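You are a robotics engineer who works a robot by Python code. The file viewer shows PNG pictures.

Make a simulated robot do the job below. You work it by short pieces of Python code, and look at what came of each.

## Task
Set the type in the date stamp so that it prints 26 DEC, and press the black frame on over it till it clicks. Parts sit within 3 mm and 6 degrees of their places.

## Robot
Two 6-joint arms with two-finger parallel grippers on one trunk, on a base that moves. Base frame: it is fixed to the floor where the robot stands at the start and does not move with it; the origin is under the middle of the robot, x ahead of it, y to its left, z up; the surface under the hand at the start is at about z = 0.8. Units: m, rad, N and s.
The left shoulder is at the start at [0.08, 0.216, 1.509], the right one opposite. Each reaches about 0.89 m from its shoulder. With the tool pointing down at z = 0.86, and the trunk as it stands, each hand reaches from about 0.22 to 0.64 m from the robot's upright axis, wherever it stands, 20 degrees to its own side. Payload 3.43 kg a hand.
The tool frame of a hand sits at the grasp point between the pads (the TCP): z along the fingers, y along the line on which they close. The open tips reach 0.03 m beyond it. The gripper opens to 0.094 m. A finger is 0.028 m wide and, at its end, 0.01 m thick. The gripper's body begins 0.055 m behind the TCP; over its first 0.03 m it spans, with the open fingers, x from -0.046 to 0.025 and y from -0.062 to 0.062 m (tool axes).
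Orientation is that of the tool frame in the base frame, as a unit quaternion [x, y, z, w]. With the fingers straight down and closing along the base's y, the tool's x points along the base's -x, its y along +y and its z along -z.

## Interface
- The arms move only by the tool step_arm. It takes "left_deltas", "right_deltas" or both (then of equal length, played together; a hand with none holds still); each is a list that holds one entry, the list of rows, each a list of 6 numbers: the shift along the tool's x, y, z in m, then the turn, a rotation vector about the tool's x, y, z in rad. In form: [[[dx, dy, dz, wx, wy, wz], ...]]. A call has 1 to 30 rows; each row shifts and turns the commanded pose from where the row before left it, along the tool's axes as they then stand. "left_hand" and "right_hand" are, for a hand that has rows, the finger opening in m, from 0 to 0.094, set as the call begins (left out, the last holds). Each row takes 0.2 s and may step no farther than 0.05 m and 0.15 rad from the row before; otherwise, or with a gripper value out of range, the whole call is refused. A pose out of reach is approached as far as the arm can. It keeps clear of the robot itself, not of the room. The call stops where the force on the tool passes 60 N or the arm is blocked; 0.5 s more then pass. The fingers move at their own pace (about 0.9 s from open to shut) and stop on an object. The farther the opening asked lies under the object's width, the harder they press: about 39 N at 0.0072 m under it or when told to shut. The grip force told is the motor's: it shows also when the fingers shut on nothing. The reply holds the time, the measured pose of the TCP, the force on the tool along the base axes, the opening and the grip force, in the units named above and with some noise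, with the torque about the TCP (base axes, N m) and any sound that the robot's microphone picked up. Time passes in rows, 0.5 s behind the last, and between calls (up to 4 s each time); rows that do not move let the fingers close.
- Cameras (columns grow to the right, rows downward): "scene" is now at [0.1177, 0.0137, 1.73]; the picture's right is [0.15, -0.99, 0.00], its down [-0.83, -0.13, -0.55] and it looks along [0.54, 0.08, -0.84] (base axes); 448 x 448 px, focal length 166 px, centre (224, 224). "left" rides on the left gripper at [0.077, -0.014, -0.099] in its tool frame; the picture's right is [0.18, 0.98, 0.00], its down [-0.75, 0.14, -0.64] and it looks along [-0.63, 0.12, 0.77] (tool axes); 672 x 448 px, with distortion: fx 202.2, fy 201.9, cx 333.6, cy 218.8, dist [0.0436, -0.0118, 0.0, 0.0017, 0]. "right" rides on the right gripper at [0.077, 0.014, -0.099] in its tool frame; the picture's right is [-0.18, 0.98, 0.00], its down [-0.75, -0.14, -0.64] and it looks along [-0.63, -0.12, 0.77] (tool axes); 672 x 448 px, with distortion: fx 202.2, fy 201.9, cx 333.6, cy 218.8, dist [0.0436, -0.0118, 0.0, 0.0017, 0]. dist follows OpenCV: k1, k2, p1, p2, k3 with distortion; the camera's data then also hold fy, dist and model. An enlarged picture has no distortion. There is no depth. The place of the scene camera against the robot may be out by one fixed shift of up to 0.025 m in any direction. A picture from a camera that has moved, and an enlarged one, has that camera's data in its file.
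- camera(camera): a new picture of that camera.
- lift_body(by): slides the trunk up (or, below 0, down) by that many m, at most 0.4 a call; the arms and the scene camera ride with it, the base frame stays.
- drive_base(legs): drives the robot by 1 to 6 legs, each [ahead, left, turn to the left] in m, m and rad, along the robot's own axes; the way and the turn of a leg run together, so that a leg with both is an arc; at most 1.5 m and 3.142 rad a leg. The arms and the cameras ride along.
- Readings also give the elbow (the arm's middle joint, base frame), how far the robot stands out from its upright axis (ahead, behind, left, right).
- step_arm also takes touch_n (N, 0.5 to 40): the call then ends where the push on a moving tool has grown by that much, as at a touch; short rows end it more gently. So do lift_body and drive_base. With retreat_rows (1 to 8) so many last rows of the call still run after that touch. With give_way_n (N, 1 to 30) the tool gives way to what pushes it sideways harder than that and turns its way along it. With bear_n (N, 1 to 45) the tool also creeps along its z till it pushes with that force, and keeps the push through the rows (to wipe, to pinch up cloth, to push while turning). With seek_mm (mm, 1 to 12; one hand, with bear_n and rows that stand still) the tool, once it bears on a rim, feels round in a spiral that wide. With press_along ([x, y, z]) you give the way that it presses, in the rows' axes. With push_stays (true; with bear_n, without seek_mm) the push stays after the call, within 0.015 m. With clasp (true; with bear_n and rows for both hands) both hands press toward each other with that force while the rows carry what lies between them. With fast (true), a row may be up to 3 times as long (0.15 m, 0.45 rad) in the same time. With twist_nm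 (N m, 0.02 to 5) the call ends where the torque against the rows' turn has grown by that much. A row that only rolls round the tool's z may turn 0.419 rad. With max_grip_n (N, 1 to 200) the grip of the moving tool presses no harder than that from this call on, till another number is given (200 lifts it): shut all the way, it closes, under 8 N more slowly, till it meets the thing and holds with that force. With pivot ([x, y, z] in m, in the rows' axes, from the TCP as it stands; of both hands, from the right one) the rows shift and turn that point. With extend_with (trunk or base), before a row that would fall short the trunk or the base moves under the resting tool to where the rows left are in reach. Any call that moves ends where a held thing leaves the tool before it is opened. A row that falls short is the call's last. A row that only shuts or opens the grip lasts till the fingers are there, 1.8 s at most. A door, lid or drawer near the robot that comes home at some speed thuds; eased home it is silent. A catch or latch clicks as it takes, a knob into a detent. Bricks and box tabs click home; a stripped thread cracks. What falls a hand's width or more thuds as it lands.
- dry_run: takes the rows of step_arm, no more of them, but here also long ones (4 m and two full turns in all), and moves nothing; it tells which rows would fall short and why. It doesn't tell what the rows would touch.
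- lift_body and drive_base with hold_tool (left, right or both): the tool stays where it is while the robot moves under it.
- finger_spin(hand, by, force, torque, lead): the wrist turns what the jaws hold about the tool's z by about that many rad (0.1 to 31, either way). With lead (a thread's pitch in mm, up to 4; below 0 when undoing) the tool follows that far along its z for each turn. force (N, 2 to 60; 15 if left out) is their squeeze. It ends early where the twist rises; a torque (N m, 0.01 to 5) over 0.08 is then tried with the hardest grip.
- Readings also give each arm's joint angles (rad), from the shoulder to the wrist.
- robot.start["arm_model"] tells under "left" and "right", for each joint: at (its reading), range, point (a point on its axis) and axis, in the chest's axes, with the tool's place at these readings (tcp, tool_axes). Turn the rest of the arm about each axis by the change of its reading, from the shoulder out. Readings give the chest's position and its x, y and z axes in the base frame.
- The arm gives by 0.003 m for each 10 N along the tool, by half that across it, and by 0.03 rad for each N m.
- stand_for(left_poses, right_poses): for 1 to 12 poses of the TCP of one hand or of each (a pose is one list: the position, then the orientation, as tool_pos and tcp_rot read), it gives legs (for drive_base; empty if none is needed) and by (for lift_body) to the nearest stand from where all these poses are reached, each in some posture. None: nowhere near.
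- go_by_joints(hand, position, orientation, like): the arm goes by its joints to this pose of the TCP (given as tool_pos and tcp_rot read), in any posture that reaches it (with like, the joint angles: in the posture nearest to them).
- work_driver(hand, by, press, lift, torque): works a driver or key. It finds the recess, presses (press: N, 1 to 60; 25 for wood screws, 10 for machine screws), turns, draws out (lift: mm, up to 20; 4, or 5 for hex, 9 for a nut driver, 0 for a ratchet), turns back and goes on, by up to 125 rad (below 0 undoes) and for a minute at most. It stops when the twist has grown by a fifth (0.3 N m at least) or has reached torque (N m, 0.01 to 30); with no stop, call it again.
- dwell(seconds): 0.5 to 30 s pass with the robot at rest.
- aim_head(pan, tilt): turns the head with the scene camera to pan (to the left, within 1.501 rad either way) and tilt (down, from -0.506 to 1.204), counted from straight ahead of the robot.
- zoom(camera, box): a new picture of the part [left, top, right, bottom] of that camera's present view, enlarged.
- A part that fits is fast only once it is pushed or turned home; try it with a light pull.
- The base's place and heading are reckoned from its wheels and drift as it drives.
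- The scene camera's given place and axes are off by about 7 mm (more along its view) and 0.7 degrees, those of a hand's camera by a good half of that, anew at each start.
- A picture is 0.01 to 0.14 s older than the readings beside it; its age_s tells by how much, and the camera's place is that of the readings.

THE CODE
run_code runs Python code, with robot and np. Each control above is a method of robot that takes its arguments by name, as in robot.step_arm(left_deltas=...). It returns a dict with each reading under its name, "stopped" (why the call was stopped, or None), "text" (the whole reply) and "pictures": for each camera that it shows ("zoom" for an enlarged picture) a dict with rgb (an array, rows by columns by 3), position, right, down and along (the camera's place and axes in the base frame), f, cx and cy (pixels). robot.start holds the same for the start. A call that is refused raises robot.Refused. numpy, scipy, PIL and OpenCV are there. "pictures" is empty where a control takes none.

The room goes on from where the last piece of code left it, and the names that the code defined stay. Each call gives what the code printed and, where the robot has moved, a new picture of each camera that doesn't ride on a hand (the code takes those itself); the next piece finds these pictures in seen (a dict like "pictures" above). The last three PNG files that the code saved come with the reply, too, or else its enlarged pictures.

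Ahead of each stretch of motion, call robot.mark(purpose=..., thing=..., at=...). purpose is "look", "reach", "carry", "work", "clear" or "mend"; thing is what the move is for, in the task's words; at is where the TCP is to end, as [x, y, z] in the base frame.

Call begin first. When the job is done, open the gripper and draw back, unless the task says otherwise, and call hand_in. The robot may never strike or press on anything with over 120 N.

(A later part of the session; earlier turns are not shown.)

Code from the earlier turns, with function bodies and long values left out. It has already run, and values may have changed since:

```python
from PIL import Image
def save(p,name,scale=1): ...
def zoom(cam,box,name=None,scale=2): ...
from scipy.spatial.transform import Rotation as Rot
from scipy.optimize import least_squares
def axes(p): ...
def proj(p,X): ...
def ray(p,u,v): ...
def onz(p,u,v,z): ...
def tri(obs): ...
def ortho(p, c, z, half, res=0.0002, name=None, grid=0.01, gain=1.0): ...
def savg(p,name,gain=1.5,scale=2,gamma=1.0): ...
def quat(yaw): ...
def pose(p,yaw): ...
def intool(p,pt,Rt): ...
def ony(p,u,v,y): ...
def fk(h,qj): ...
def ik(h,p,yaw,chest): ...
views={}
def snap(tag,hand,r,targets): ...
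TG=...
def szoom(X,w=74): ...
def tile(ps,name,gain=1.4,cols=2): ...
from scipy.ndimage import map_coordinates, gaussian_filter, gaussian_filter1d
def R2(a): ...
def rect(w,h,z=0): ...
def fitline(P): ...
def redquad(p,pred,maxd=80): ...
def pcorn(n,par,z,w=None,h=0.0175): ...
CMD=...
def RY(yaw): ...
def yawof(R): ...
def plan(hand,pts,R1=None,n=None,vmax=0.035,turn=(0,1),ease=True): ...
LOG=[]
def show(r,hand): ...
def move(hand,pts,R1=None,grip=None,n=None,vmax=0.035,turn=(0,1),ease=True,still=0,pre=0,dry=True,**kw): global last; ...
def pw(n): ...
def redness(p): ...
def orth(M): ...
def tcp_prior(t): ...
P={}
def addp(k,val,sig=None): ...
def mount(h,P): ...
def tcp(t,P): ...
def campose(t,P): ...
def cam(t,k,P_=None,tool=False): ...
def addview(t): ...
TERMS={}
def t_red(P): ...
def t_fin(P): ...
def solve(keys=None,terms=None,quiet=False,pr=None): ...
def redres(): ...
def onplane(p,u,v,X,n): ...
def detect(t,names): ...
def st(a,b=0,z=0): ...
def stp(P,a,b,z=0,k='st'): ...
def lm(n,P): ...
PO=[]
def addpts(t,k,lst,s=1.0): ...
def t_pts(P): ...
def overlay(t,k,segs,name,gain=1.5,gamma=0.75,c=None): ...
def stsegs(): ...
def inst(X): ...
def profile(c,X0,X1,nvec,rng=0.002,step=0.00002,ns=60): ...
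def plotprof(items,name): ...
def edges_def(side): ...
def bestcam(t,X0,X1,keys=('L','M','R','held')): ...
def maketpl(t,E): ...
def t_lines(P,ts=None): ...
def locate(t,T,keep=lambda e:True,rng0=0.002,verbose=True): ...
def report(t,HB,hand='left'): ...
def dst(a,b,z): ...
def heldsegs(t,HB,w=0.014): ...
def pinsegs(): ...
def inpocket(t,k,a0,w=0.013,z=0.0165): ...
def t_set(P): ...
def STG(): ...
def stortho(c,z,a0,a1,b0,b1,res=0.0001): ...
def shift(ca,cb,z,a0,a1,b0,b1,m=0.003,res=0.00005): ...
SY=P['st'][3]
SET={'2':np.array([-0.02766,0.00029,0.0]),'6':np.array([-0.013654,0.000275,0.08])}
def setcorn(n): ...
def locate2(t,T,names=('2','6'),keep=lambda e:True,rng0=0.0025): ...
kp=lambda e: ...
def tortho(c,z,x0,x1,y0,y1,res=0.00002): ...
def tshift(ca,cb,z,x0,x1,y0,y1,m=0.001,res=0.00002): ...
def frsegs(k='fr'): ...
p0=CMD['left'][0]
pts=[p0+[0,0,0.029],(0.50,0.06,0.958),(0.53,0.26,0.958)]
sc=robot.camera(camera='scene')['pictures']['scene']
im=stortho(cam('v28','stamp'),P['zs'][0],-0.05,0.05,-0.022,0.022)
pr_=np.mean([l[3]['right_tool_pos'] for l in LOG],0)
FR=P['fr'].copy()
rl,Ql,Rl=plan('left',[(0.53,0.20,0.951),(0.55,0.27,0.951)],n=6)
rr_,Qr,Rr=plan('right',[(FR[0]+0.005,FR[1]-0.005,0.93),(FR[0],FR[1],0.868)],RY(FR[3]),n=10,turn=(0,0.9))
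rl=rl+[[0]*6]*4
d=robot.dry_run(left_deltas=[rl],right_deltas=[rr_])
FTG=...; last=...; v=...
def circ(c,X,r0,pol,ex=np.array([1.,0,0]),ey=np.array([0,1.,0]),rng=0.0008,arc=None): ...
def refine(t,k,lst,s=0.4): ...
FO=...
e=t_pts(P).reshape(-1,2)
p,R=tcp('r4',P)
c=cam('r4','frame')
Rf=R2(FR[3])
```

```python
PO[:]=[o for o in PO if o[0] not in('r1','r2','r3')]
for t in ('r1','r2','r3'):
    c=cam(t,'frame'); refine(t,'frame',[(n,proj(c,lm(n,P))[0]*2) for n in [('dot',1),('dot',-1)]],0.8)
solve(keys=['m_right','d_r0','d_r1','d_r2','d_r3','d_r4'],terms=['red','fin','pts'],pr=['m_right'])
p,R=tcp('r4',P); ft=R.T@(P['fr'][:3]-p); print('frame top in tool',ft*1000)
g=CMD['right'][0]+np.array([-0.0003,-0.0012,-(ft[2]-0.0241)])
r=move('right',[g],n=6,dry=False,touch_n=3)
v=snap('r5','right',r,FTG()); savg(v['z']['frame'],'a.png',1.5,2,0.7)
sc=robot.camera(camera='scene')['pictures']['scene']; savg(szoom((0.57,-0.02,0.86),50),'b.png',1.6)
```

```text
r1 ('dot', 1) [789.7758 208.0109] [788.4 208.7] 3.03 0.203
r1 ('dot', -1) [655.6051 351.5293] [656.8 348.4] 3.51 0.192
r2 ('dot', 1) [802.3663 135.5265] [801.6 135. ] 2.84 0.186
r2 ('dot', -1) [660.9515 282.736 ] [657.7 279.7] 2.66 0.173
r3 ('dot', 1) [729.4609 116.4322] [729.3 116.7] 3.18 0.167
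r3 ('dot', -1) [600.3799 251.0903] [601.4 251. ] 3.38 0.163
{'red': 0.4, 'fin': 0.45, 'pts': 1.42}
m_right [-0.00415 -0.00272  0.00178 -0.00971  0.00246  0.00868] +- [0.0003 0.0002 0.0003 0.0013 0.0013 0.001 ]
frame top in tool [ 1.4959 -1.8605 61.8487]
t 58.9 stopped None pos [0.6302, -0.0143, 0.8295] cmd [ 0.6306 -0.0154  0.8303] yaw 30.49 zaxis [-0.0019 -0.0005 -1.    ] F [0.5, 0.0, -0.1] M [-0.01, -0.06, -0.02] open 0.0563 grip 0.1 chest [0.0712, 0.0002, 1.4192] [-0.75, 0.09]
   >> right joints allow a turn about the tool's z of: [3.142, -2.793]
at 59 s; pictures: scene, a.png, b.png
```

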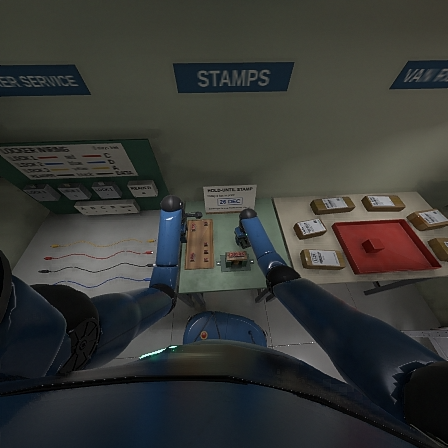

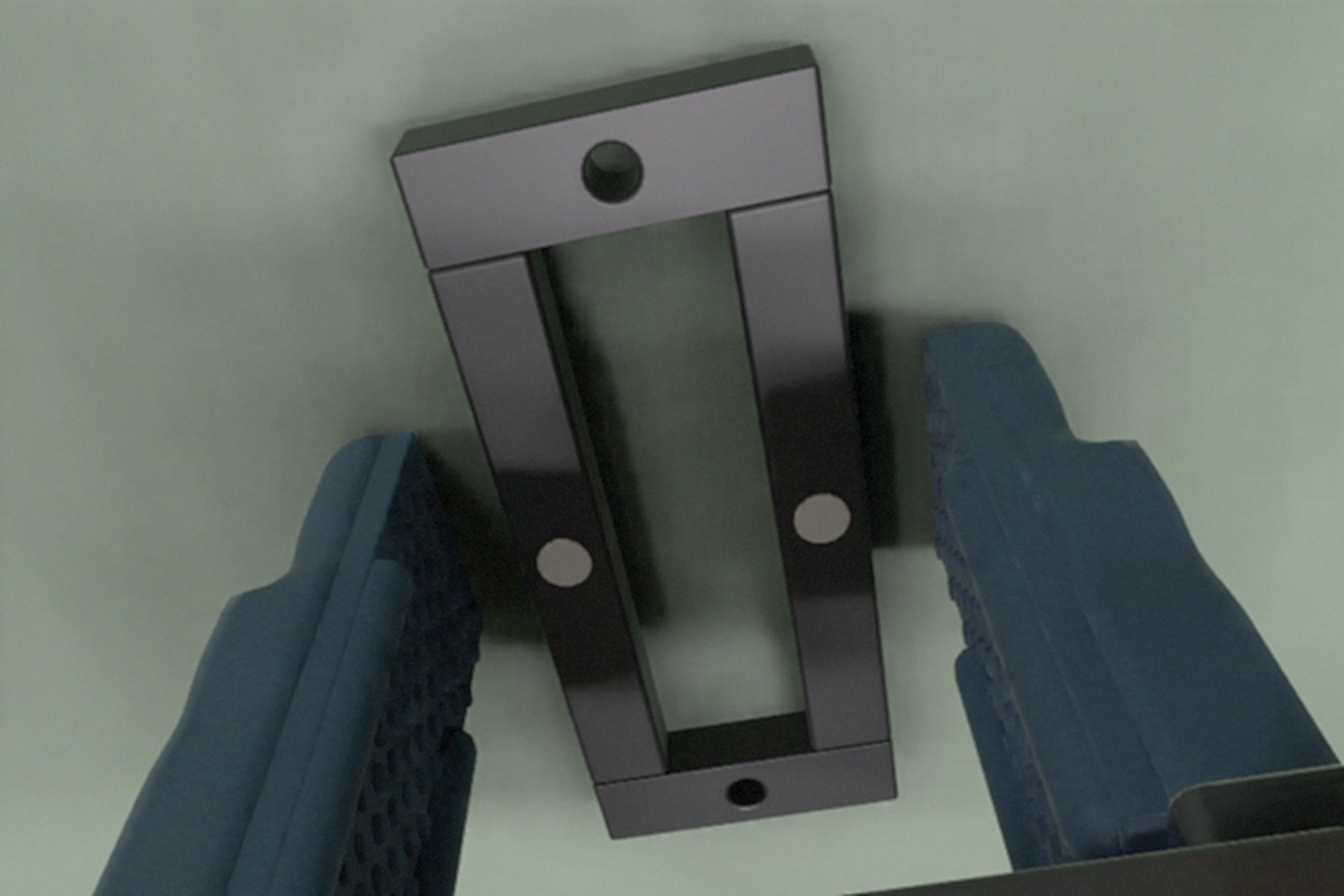

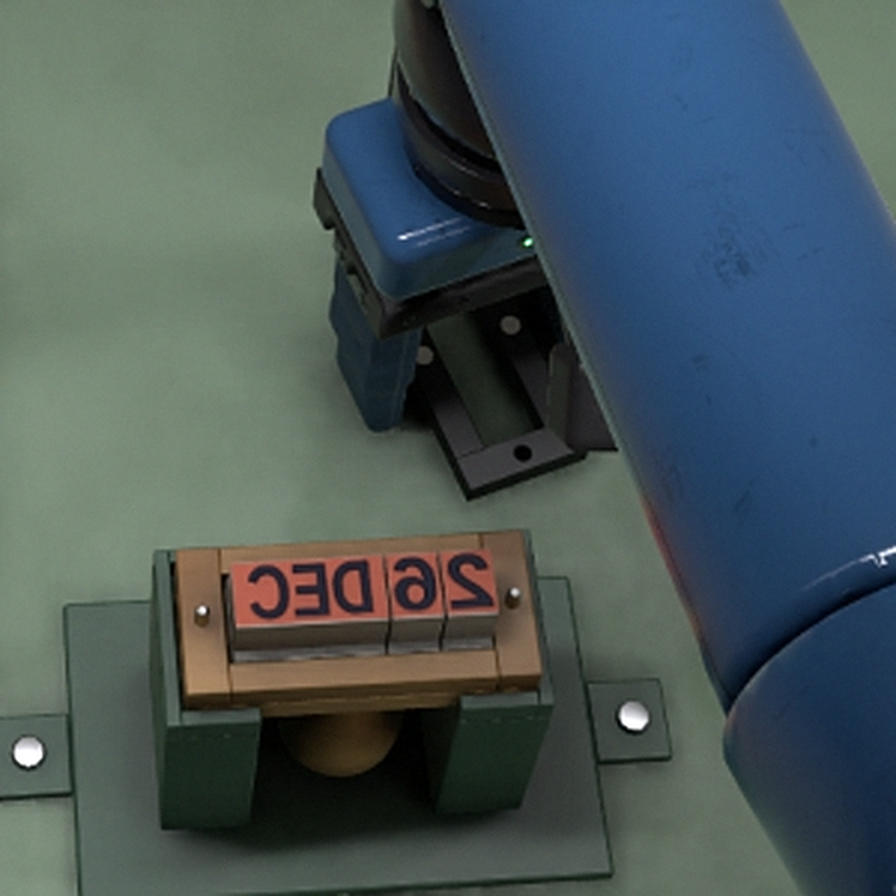

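```python
PO[:]=[o for o in PO if o[0] not in('r1','r2','r3')]
addview('r5')
refine('r5','frame',[(('hole',-1),(612,171)),(('hole',1),(747,793)),(('dot',1),(822,518)),(('dot',-1),(564,562))])
solve(keys=['m_right','d_r0','d_r4','d_r5'],terms=['red','fin','pts'],pr=['m_right'])
p,R=tcp('r5',P); ft=R.T@(P['fr'][:3]-p); print(p,'err',(p-CMD['right'][0])*1000,yawof(Rot.from_matrix(R)),R[:,2],'frame top in tool',ft*1000)
overlay('r3','frame',frsegs(),'a.png');
```

```text
r5 ('hole', -1) (612, 171) [612.5 172.5] 2.89 0.02
r5 ('hole', 1) (747, 793) [746.5 793. ] 2.67 0.066
r5 ('dot', 1) (822, 518) [822. 519.] 3.15 0.02
r5 ('dot', -1) (564, 562) [564.4 563.5] 3.14 0.037
{'red': 0.4, 'fin': 0.45, 'pts': 1.43}
m_right [-0.004   -0.00254  0.00201 -0.00797  0.00094  0.0086 ] +- [0.0003 0.0003 0.0003 0.0016 0.0017 0.0009]
[ 0.6294 -0.0154  0.8301] err [-1.2277  0.0032 -0.15  ] 30.549225768092132 [-0.0016 -0.0007 -1.    ] frame top in tool [-1.9647  0.2497 22.9987]
at 59 s; pictures: a.png
```

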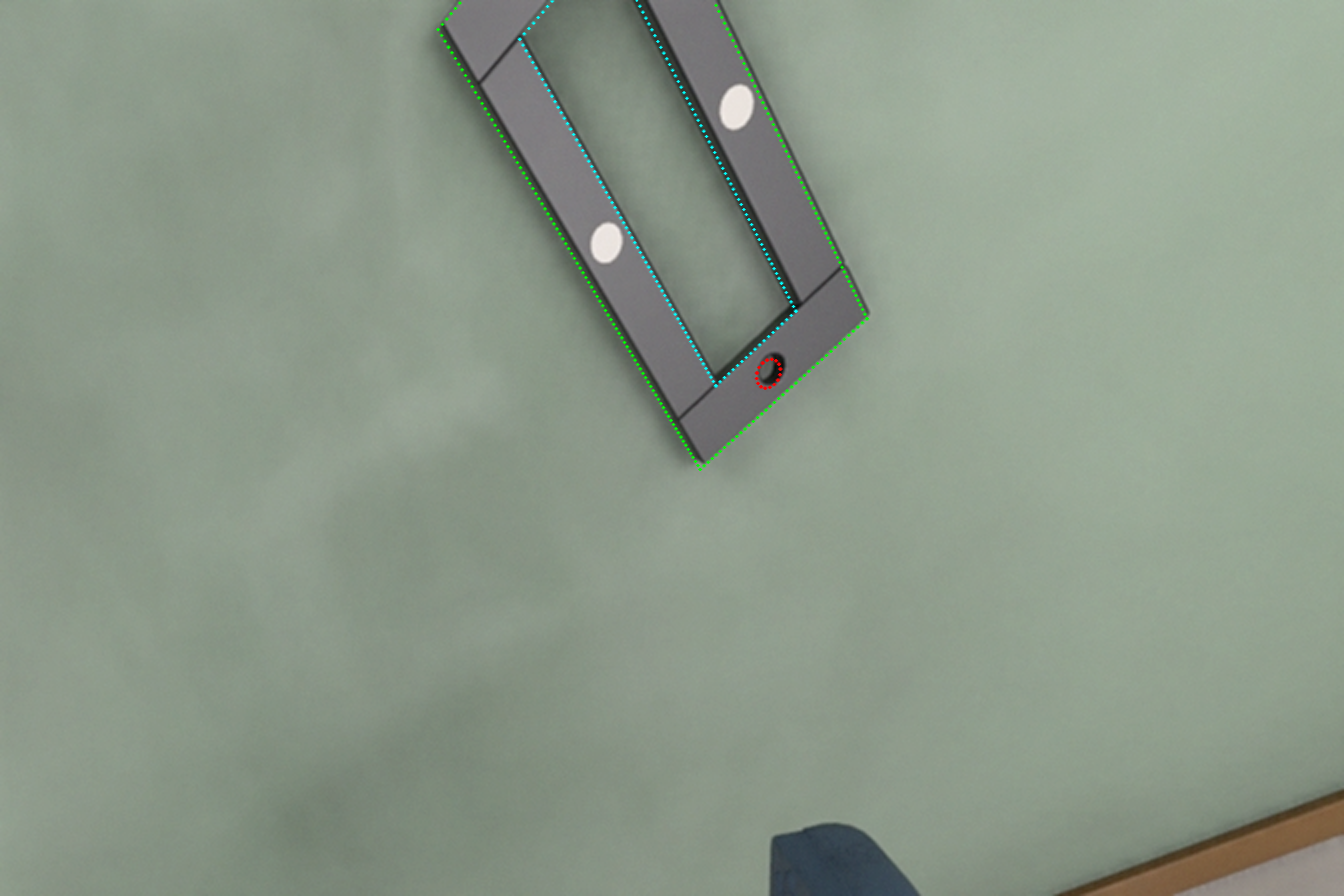

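```python
r=move('right',[CMD['right'][0]+R2(FR[3])@np.array([0.0012,0,0.0009])],grip=0.0,n=1,still=4,dry=False,max_grip_n=200)
v=snap('r6','right',r,{k:x for k,x in FTG().items() if k in('frame','R','M','L')}); savg(v['z']['frame'],'a.png',1.5,2,0.7)
refine('r3','frame',[(('dot',1),(737,107)),(('dot',-1),(606,243)),(('hole',1),(770,370))],0.7)
solve(keys=['m_right','d_r0','d_r3','d_r4','d_r5'],terms=['red','fin','pts'],pr=['m_right'])
p,R=tcp('r5',P); print(R.T@(P['fr'][:3]-p)*1000)
```

```text
t 60.1 stopped None pos [0.6312, -0.0143, 0.8319] cmd [ 0.6316 -0.0148  0.8312] yaw 30.49 zaxis [ 0.  0. -1.] F [0.9, -0.2, 1.8] M [0.02, -0.05, 0.0] open 0.0387 grip 39.0 chest [0.071, 0.0002, 1.4192] [-0.75, 0.09]
   >> left_mean force: [0.11, 0.27, 0.08]
   >> right_mean force: [-0.07, 0.19, 0.82]
   >> right joints allow a turn about the tool's z of: [3.142, -2.793]
r3 ('dot', 1) (737, 107) [736.8 107.4] 3.11 0.037
r3 ('dot', -1) (606, 243) [606.7 243.1] 3.08 0.036
r3 ('hole', 1) (770, 370) [771.2 368.8] 2.85 0.041
{'red': 0.4, 'fin': 0.45, 'pts': 1.4}
m_right [-0.00394 -0.00252  0.00207 -0.00779  0.00035  0.00857] +- [0.0003 0.0002 0.0003 0.0015 0.0015 0.0009]
[-1.9613  0.249  22.9846]
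at 60 s; pictures: scene, a.png
```

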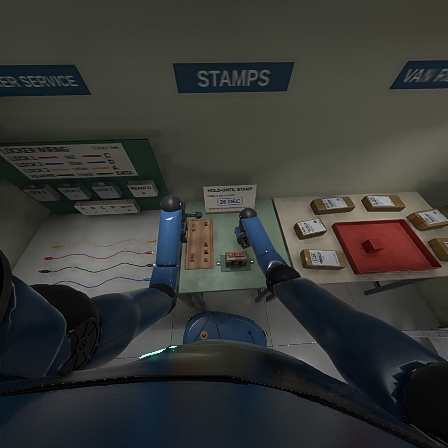

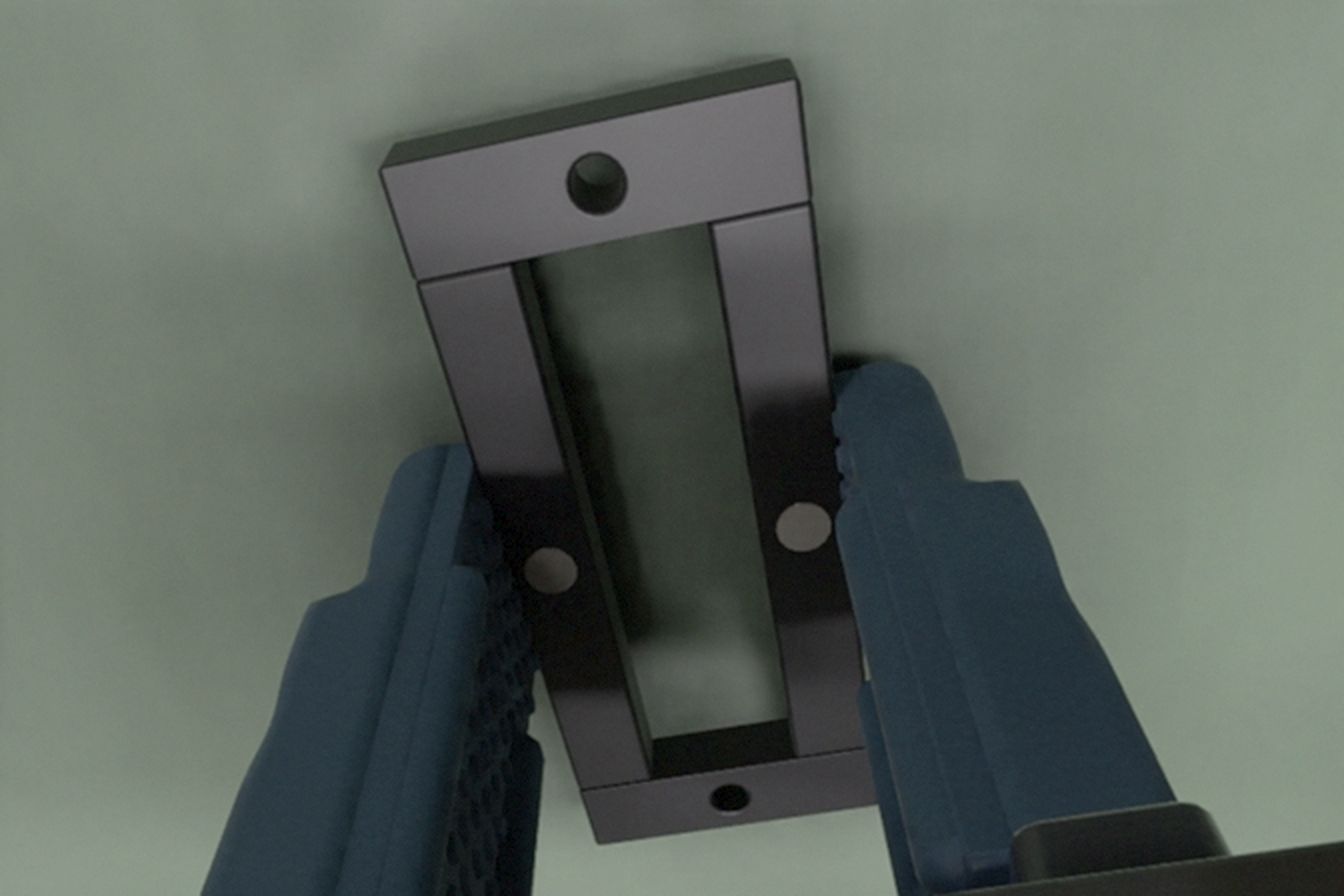

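```python
p0=CMD['right'][0]; h=st(-0.0006,0,0); h[2]=0.955
pts=[p0+[0,0,0.12],(0.575,-0.004,0.958),h]
rows,Q,R1=plan('right',pts,RY(SY),turn=(0.2,0.9))
Rk=CMD['right'][1]; mind=1
for i,row in enumerate(rows):
    Rk=Rk*Rot.from_rotvec(row[3:]); X=np.array([inst(Q[i+1]+Rk.apply([x,y,0.0325])) for x in np.linspace(-.046,.046,9) for y in (-.02,0,.02)])
    dd=np.linalg.norm(np.maximum(np.c_[abs(X[:,0])-0.05,abs(X[:,1])-0.025,X[:,2]-0.017],0),axis=1).min(); print(i,Q[i+1],round(dd,4),ik('right',Q[i+1],yawof(Rk),np.array([0.0712,0,1.4192]))[0][5].round(3))
d=move('right',pts,RY(SY),turn=(0.2,0.9),dry='only')
```

```text
0 [ 0.6316 -0.0148  0.8347] 0.0475 -1.422
1 [ 0.6315 -0.0148  0.8448] 0.0474 -1.461
2 [ 0.6312 -0.0147  0.8598] 0.0471 -1.518
3 [ 0.6303 -0.0145  0.8774] 0.0463 -1.581
4 [ 0.6288 -0.0142  0.8955] 0.0447 -1.643
5 [ 0.6263 -0.0138  0.9135] 0.044 -1.704
6 [ 0.6221 -0.013   0.9311] 0.0432 -1.765
7 [ 0.6145 -0.0115  0.9473] 0.0403 -1.824
8 [ 0.5991 -0.0086  0.955 ] 0.0322 -1.868
9 [ 0.5813 -0.0053  0.9561] 0.0214 -1.894
10 [ 0.5635 -0.0021  0.9564] 0.0122 -1.915
11 [0.5456 0.0011 0.9563] 0.0109 -1.933
12 [0.5282 0.0042 0.9559] 0.0106 -1.948
13 [0.5135 0.0068 0.9555] 0.0101 -1.959
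14 [0.5037 0.0085 0.9551] 0.0098 -1.965
15 [0.5003 0.0091 0.955 ] 0.0096 -1.967
dry: 16 rows; every row is in reach
at 60 s; pictures: scene
```

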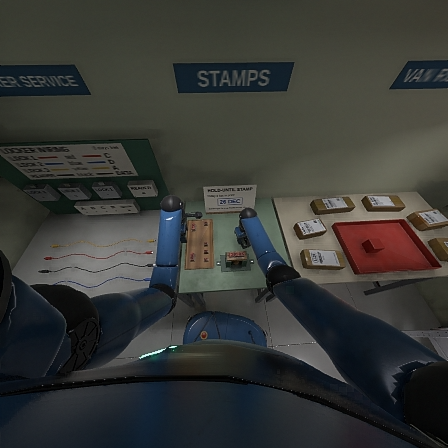

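```python
robot.mark(purpose="carry",thing="black frame",at=[0.5003,0.0095,0.929])
r=move('right',pts,RY(SY),turn=(0.2,0.9),dry=False,still=2)
def HTG():
    f=lambda x:CMD['right'][0]+CMD['right'][1].apply([x,0,0.028])
    return {'frame':(f(0.004),0.066),'R':(f(0.038),0.03),'M':(f(0.012),0.028),'L':(f(-0.022),0.034)}
v=snap('r7','right',r,HTG()); savg(v['z']['frame'],'a.png',1.5,2,0.7); savg(v['z']['R'],'b.png',1.5,2,0.7); savg(v['z']['M'],'c.png',1.5,2,0.7)
```

```text
t 64.0 stopped None pos [0.5008, 0.0091, 0.9567] cmd [0.5003 0.0091 0.955 ] yaw 103.07 zaxis [-0.0044  0.0009 -1.    ] F [-0.7, 0.3, -0.5] M [0.02, -0.01, -0.02] open 0.0387 grip 39.4 chest [0.0711, 0.0002, 1.4192] [-0.75, 0.09]
   >> left_mean force: [-0.08, 0.02, -0.12]
   >> right_mean force: [0.2, -0.14, -0.08]
   >> right joints allow a turn about the tool's z of: [4.189, -1.745]
at 64 s; pictures: scene, a.png, b.png, c.png
```

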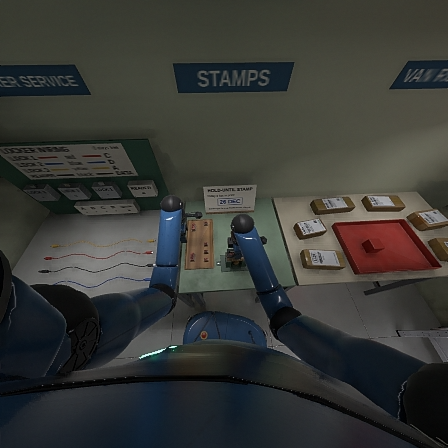

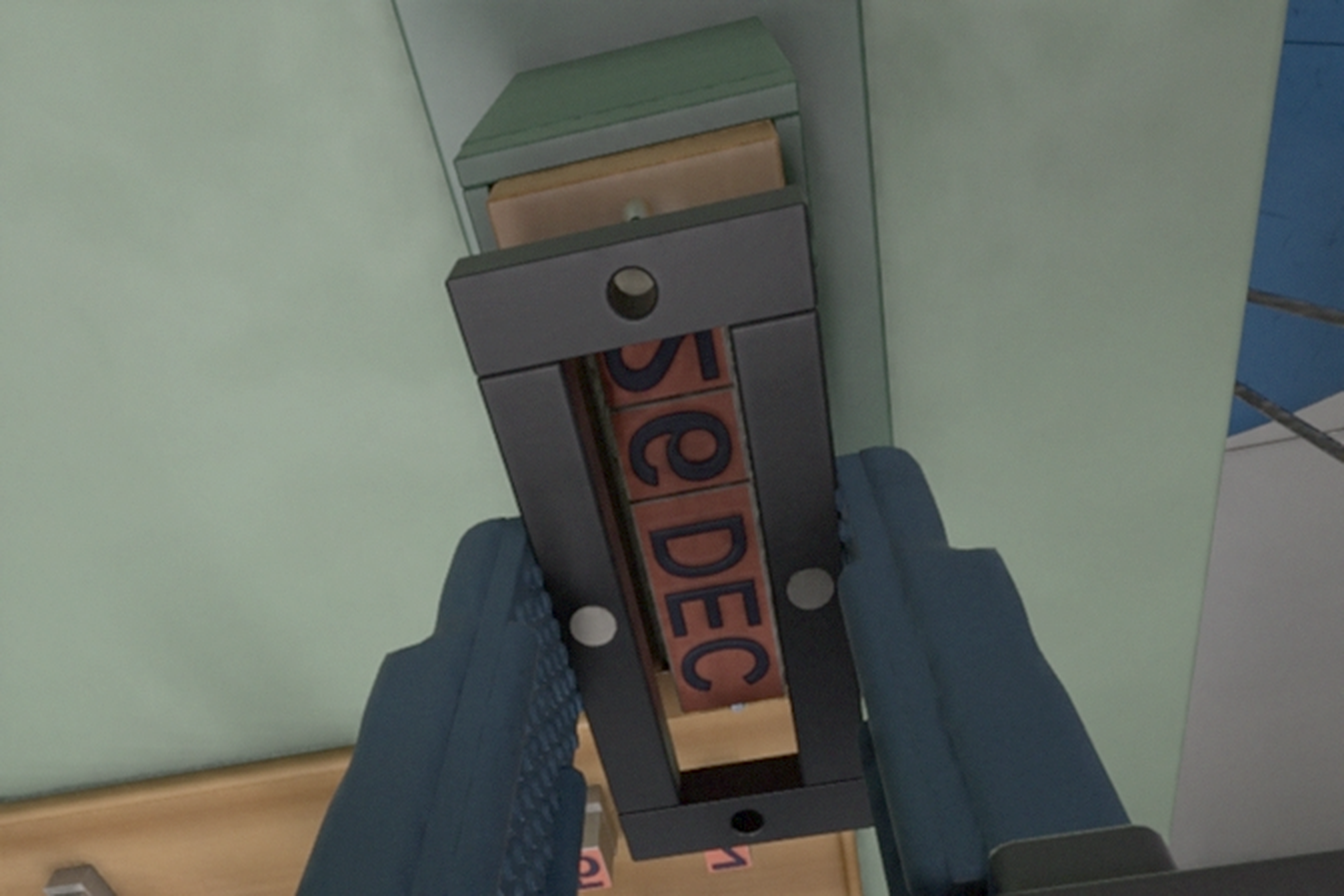

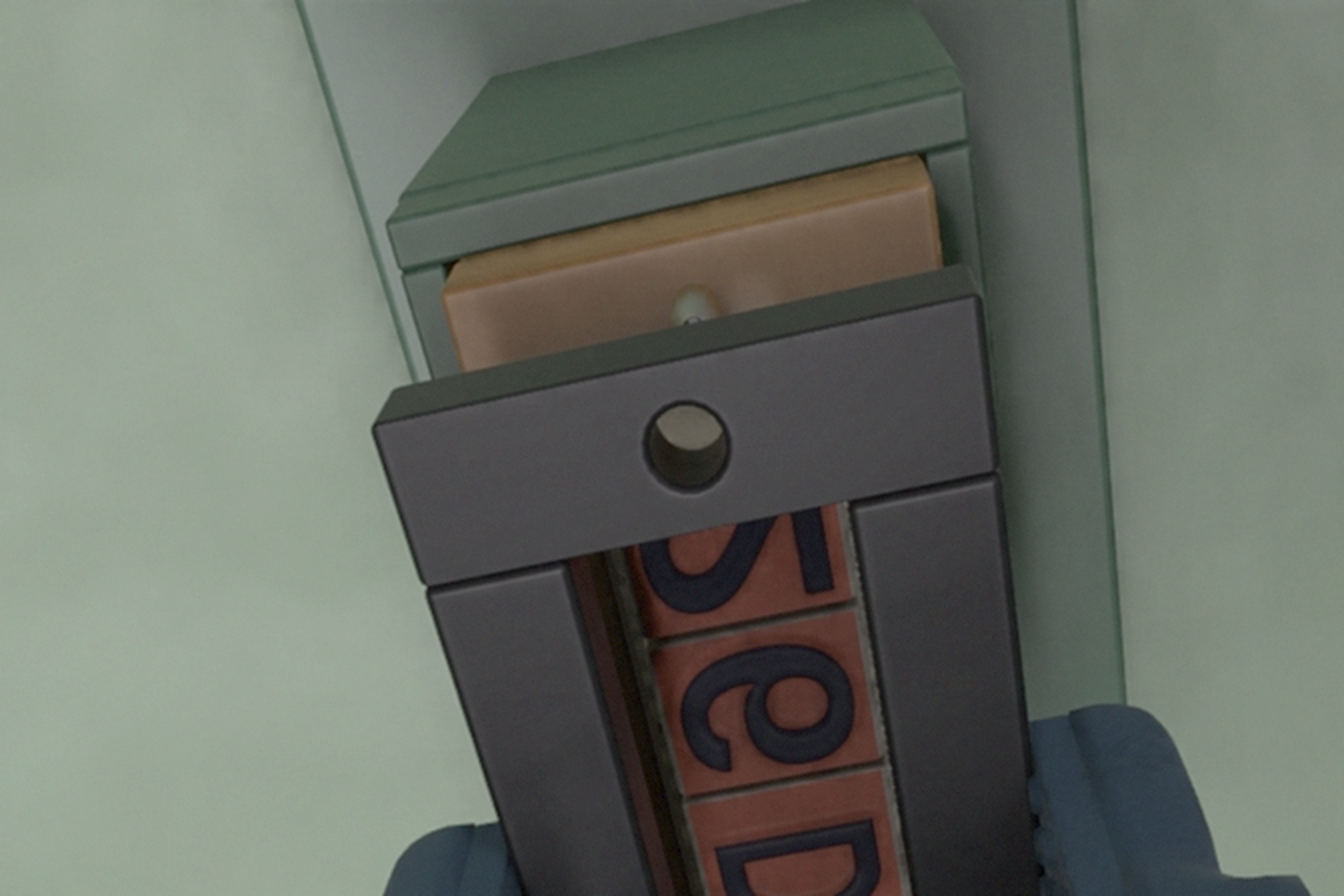

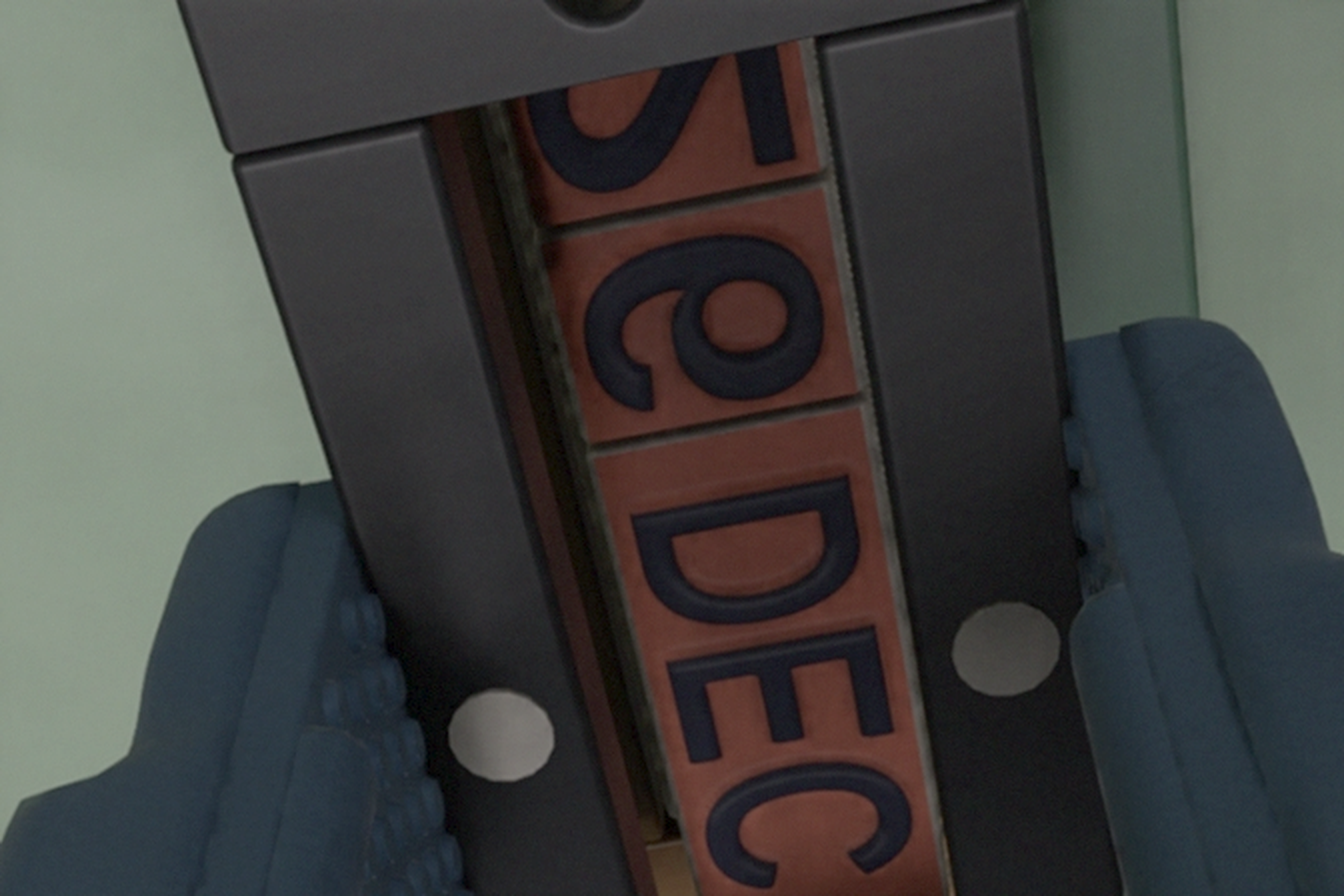

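```python
def quadfit(p,pred,rngs=(4,2.5)):
    a=np.asarray(p['rgb']).astype(float); ch=gaussian_filter(a[...,0]-a[...,1],0.7); q=pred-0.5; out=[]
    for rng in rngs:
        Ls=[]
        for i in range(4):
            a_,b_=q[i],q[(i+1)%4]; t=(b_-a_)/np.linalg.norm(b_-a_); nn=np.array([t[1],-t[0]])
            if nn@((a_+b_)/2-q.mean(0))<0: nn=-nn
            Pp=[]; s=np.arange(-rng,rng+.01,0.1)
            for f in np.linspace(0.08,0.92,40):
                c=a_+f*(b_-a_); pr=map_coordinates(ch,[c[1]+s*nn[1],c[0]+s*nn[0]],order=1,mode='nearest')
                g=gaussian_filter1d(pr,6,order=1); Pp.append(c+s[np.argmin(g)]*nn)
            Ls.append(fitline(Pp))
        q=np.array([(lambda x:x[:2]/x[2])(np.cross(Ls[i-1],Ls[i])) for i in range(4)])
    return q+0.5
REF=cam('v28','L')
def locate3(t,extra=()):
    if 'd_'+t not in P: addp('d_'+t,np.zeros(6),[.001]*3+[.001,.001,.003])
    for it in range(2):
        s,mx=shift(REF,cam(t,'L'),P['zs'][0],-0.003,0.03,-0.007,0.006,m=0.004,res=0.0001); P['d_'+t]=P['d_'+t]-np.r_[dst(s[0]/1000,s[1]/1000,0),0,0,0]
    for it in range(2):
        F=[(k,n,quadfit(cam(t,k),proj(cam(t,k),setcorn(n)))) for k,n in (('M','6'),('L','DEC'))]
        TERMS['_f']=lambda Q:np.concatenate([((proj(cam(t,k,Q),setcorn(n))-q)/0.4).ravel() for k,n,q in F]+[(proj(cam(t,k,Q),lm(n,Q))[0]-np.array(uv)/2)/1.0 for k,n,uv in extra])
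        solve(keys=['d_'+t],terms=['_f'],quiet=True); res=TERMS.pop('_f')(P)
    print(t,'match',mx,'res',res.round(1),'d',P['d_'+t]*1000)
def heldframe(t,init):
    x=np.array(init,float)
    def pt(x,a,b,z): return x[:3]+Rot.from_rotvec(x[3:]).apply([-a,b,-z])
    L=[('R',-0.04066,0,0,1),('L',0.04066,0,0,1),('M',0,0.01487,0.0002,-1),('M',0,-0.01487,0.0002,-1)]
    for it in range(3):
        O=[]
        for k,a,b,z,pol in L:
            c=cam(t,k,tool=True); X,r0,e=circ(c,pt(x,a,b,z),0.0028 if pol>0 else 0.0031,pol); O.append((c,(a,b,z),proj(c,X)[0],r0,e))
        f=least_squares(lambda x:np.concatenate([(proj(c,pt(x,*m))[0]-u)/0.4 for c,m,u,_,_ in O]+[(x[3:5]-init[3:5])/0.004]),x,x_scale='jac'); x=f.x
    print('frame in tool',x*1000,'res',f.fun.round(1),[(round(o[3]*1000,2),round(o[4],2)) for o in O]); return x
HF5=heldframe('r5',[-0.00196,0.00025,0.023,0,0,0])
HF6=heldframe('r6',[-0.0012,0,0.0238,0,0,0])
HF=heldframe('r7',np.r_[HF6[:3],0,0,0])
locate3('r7',[('R',('out',-1,-1),(442,291)),('R',('out',-1,1),(933,182))])
def freport(t,HF):
    p,R=tcp(t,P); Rf=R@Rot.from_rotvec(HF[3:]).as_matrix(); c=p+R@HF[:3]
    E=[inst(c+Rf@np.array([-a,b,0.008])) for a,b in [(0,0),(-0.04,0),(0.04,0),(0,0.02),(0,-0.02)]]
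    print('frame bottom: centre',E[0]*1000,'right end',E[1]*1000,'left end',E[2]*1000,'near-far dz %.2f'%((E[3][2]-E[4][2])*1000),'| tcp-cmd',(inst(p)-inst(CMD['right'][0]))*1000); return E
E=freport('r7',HF)
def typesegs(): return [(np.vstack([setcorn(n),setcorn(n)[:1]]),(0,255,255)) for n in SET]
overlay('r7','L',typesegs()+pinsegs(),'a.png');
```

```text
frame in tool [-1.8788  0.2467 22.7764  1.4147  3.45    1.3634] res [ 0.2  1.3  0.4  1.1  0.9 -1.  -1.5 -1.5  0.4  0.9] [(np.float64(2.91), np.float64(0.02)), (np.float64(2.69), np.float64(0.07)), (np.float64(3.1), np.float64(0.02)), (np.float64(3.1), np.float64(0.02))]
frame in tool [-0.7515 -0.0374 23.976   1.4381  2.095   1.1863] res [ 0.1  1.3  0.3  0.9  1.  -0.9 -1.5 -1.4  0.4  0.5] [(np.float64(2.91), np.float64(0.02)), (np.float64(2.68), np.float64(0.08)), (np.float64(3.13), np.float64(0.04)), (np.float64(3.07), np.float64(0.02))]
frame in tool [-0.6727 -0.0156 23.7515  0.445   5.0038  0.5844] res [-0.2  2.4 -0.3  1.7  1.8 -1.8 -1.4 -1.8  0.1  1.3] [(np.float64(2.9), np.float64(0.02)), (np.float64(2.62), np.float64(0.02)), (np.float64(3.05), np.float64(0.02)), (np.float64(3.07), np.float64(0.02))]
r7 match 0.81 res [-0.9 -2.2 -1.2  0.   0.6 -0.1  1.1 -2.9  0.3  7.2 -0.1  6.7  0.4 -4.1
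  0.4  0.6 -0.3  1.8 -1.4  1.1] d [ 0.3056 -0.0761  0.3685  1.533   0.5778  0.3292]
frame bottom: centre [-0.1599  0.2515 29.6988] right end [-40.1597   0.3432  29.7691] left end [39.84    0.1597 29.6286] near-far dz 0.13 | tcp-cmd [-0.2958  0.1585  2.3246]
at 64 s; pictures: a.png
```

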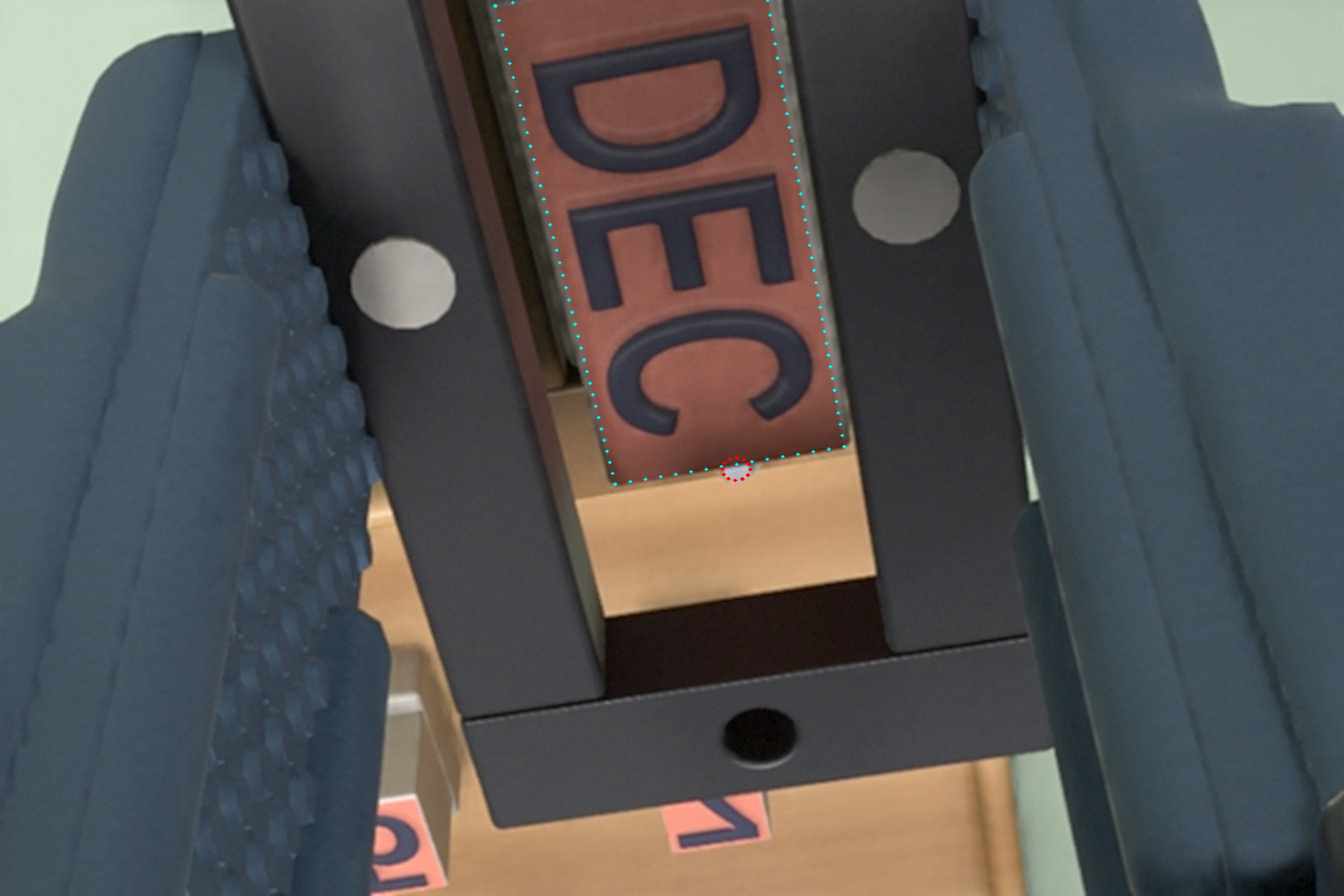

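```python
def redges():
    E=[]
    for n,(a,b,_) in SET.items():
        w=P['red'][int(len(n)==3)]/2; h=P['red'][2]/2
        for sa in (1,-1):
            for b0,b1 in ((-0.006,0),(0,0.007)): E.append((n,(a+sa*w,b+b0),(a+sa*w,b+b1),0,sa))
        cuts=np.linspace(a-w+0.001,a+w-0.001,4 if len(n)==3 else 2)
        for sb in (1,-1):
            for a0,a1 in zip(cuts[:-1],cuts[1:]): E.append((n,(a0,b+sb*h),(a1,b+sb*h),1,sb))
    return E
def locate3(t,extra=(),use=lambda e:e[0]!='2' or (e[3]==0 and e[4]==1),coarse=True):
    if 'd_'+t not in P: addp('d_'+t,np.zeros(6),[.001]*3+[.001,.001,.003])
    z=P['zs'][0]; mx=None
    for it in range(2 if coarse else 0):
        s,mx=shift(REF,cam(t,'M'),z,-0.003,0.02,-0.007,0.005,m=0.004,res=0.0001); P['d_'+t]=P['d_'+t]-np.r_[dst(s[0]/1000,s[1]/1000,0),0,0,0]
    for it in range(2):
        F=[]
        for e in redges():
            if not use(e): continue
            X0,X1=stp(P,*e[1],z),stp(P,*e[2],z); b=bestcam(t,X0,X1)
            if b is None: continue
            nv=R2(P['st'][3])[:,e[3]]*e[4]; s,pr=profile(b[2],X0,X1,nv,0.0008)
            g=gaussian_filter1d(pr[:,0]-pr[:,1],5,order=1); i=np.argmin(g[12:-12])+12
            F.append((b[1],X0,X1,proj(b[2],(X0+X1)/2+nv*s[i])[0]))
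        def tf(Q):
            C={k:cam(t,k,Q) for k in views[t]['z']}; o=[]
            for k,X0,X1,uv in F:
                q=proj(C[k],[X0,X1]); d=(q[1]-q[0])/np.linalg.norm(q[1]-q[0]); w=uv-q[0]; o.append([(d[0]*w[1]-d[1]*w[0])/0.4])
            return np.concatenate(o+[(proj(C[k],lm(n,Q))[0]-np.array(uv)/2)/1.0 for k,n,uv in extra])
        TERMS['_f']=tf; solve(keys=['d_'+t],terms=['_f'],quiet=True); res=TERMS.pop('_f')(P)
    print(t,'match',mx,'res',res.round(1),'d',P['d_'+t]*1000)
def heldframe(t,init):
    init=np.array(init,float); x=init.copy()
    def pt(x,a,b,z): return x[:3]+Rot.from_rotvec(x[3:]).apply([-a,b,-z])
    L=[('R',-0.04066,0,0,1),('L',0.04066,0,-0.0002,1),('M',0,0.01487,0.0004,-1),('M',0,-0.01487,0.0004,-1)]
    for it in range(3):
        O=[]
        for k,a,b,z,pol in L:
            c=cam(t,k,tool=True); X,r0,e=circ(c,pt(x,a,b,z),0.0028 if pol>0 else 0.0031,pol); O.append((c,(a,b,z),proj(c,X)[0],r0,e))
        f=least_squares(lambda x:np.concatenate([(proj(c,pt(x,*m))[0]-u)/0.4 for c,m,u,_,_ in O]+[(x[3:5]-init[3:5])/0.004]),x,x_scale='jac'); x=f.x
    print('frame in tool',x*1000,'res',f.fun.round(1)); return x
HF5=heldframe('r5',[-0.00196,0.00025,0.023,0,0,0]); HF6=heldframe('r6',[-0.0008,0,0.024,0,0,0]); HF=heldframe('r7',np.r_[HF6[:3],0,0,0])
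locate3('r7',[('R',('out',-1,-1),(442,291)),('R',('out',-1,1),(933,182))]); E=freport('r7',HF)
overlay('r7','R',typesegs()+pinsegs()+stsegs()[1:2],'a.png');
```

```text
frame in tool [-1.9891  0.2275 23.0406  1.2187 -2.844   0.8787] res [ 0.2  0.4  0.4 -0.2  0.6  0.1 -1.2 -0.4  0.3 -0.7]
frame in tool [-0.8544 -0.056  24.234   1.1904 -4.2131  0.6698] res [ 0.1  0.4  0.3 -0.3  0.8  0.1 -1.3 -0.3  0.3 -1.1]
frame in tool [-0.7661 -0.0341 24.0141  0.145  -1.4247  0.1655] res [-0.2  1.3 -0.3  0.4  1.5 -0.8 -1.1 -0.7  0.  -0.4]
r7 match 0.76 res [ 0.2  0.2  1.8  1.5 -0.7 -0.7 -0.8  1.3 -7.5 -2.3  1.4  0.7 -0.4 -0.7
 -1.3  1.7  0.9  0.2 -0.1  2.1 -1.2  1.4] d [ 0.306  -0.171   0.4039  2.3135  0.2511  0.6045]
frame bottom: centre [-0.0847  0.2416 29.4726] right end [-40.084    0.3064  29.2582] left end [39.9147  0.1768 29.6869] near-far dz 0.12 | tcp-cmd [-0.3882  0.1797  2.3599]
at 64 s; pictures: a.png
```

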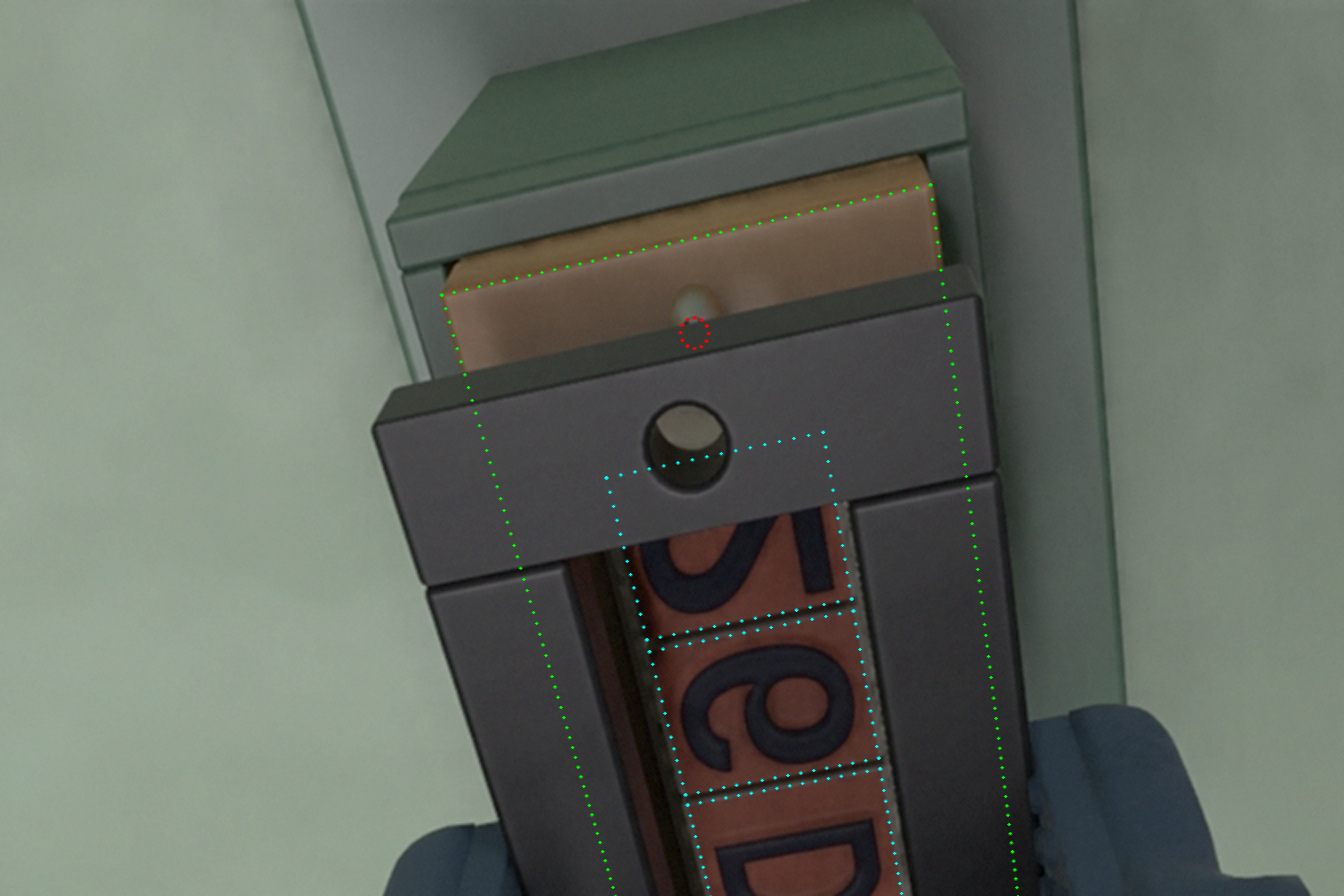

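```python
use=lambda e:(e[0]!='2' or (e[3]==0 and e[4]==1)) and not(e[0]=='DEC' and e[3]==0 and e[4]==1 and e[1][1]<-0.001)
r=move('right',[CMD['right'][0]+dst(0,0.0002,-0.0098)],Rot.from_euler('z',0.08,degrees=True)*CMD['right'][1],n=3,dry=False,still=1)
v=snap('r8','right',r,HTG()); HF=heldframe('r8',np.r_[HF[:3],0,0,0]); locate3('r8',use=use); E=freport('r8',HF)
overlay('r8','frame',typesegs()+stsegs()[1:2],'a.png'); overlay('r8','M',typesegs(),'b.png');
```

```text
t 64.9 stopped None pos [0.5001, 0.0095, 0.9439] cmd [0.5001 0.0091 0.9452] yaw 103.07 zaxis [-0.0031  0.0025 -1.    ] F [-0.6, 0.2, -0.5] M [-0.04, 0.0, 0.02] open 0.0387 grip 39.5 chest [0.0711, 0.0002, 1.4192] [-0.75, 0.09]
   >> right joints allow a turn about the tool's z of: [4.189, -1.745]
frame in tool [-0.7884 -0.0172 24.0891 -0.4096 -2.1869 -0.184 ] res [ 0.2  0.8  0.1  0.1  0.8 -0.5 -1.1 -0.3 -0.1 -0.5]
r8 match 0.81 res [ 0.3  0.3  0.7  0.7 -0.6 -0.6 -0.9  0.9 -3.3  0.3  0.3 -0.9 -0.5 -0.4
  0.8  0.8  0.4] d [ 0.3461 -0.8143 -0.0185  0.7412  0.3271 -0.3148]
frame bottom: centre [-0.554   0.3242 16.7586] right end [-40.5533   0.4063  16.5318] left end [39.4453  0.2421 16.9853] near-far dz 0.08 | tcp-cmd [-0.8717  0.0914 -0.4787]
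at 65 s; pictures: scene, a.png, b.png
```

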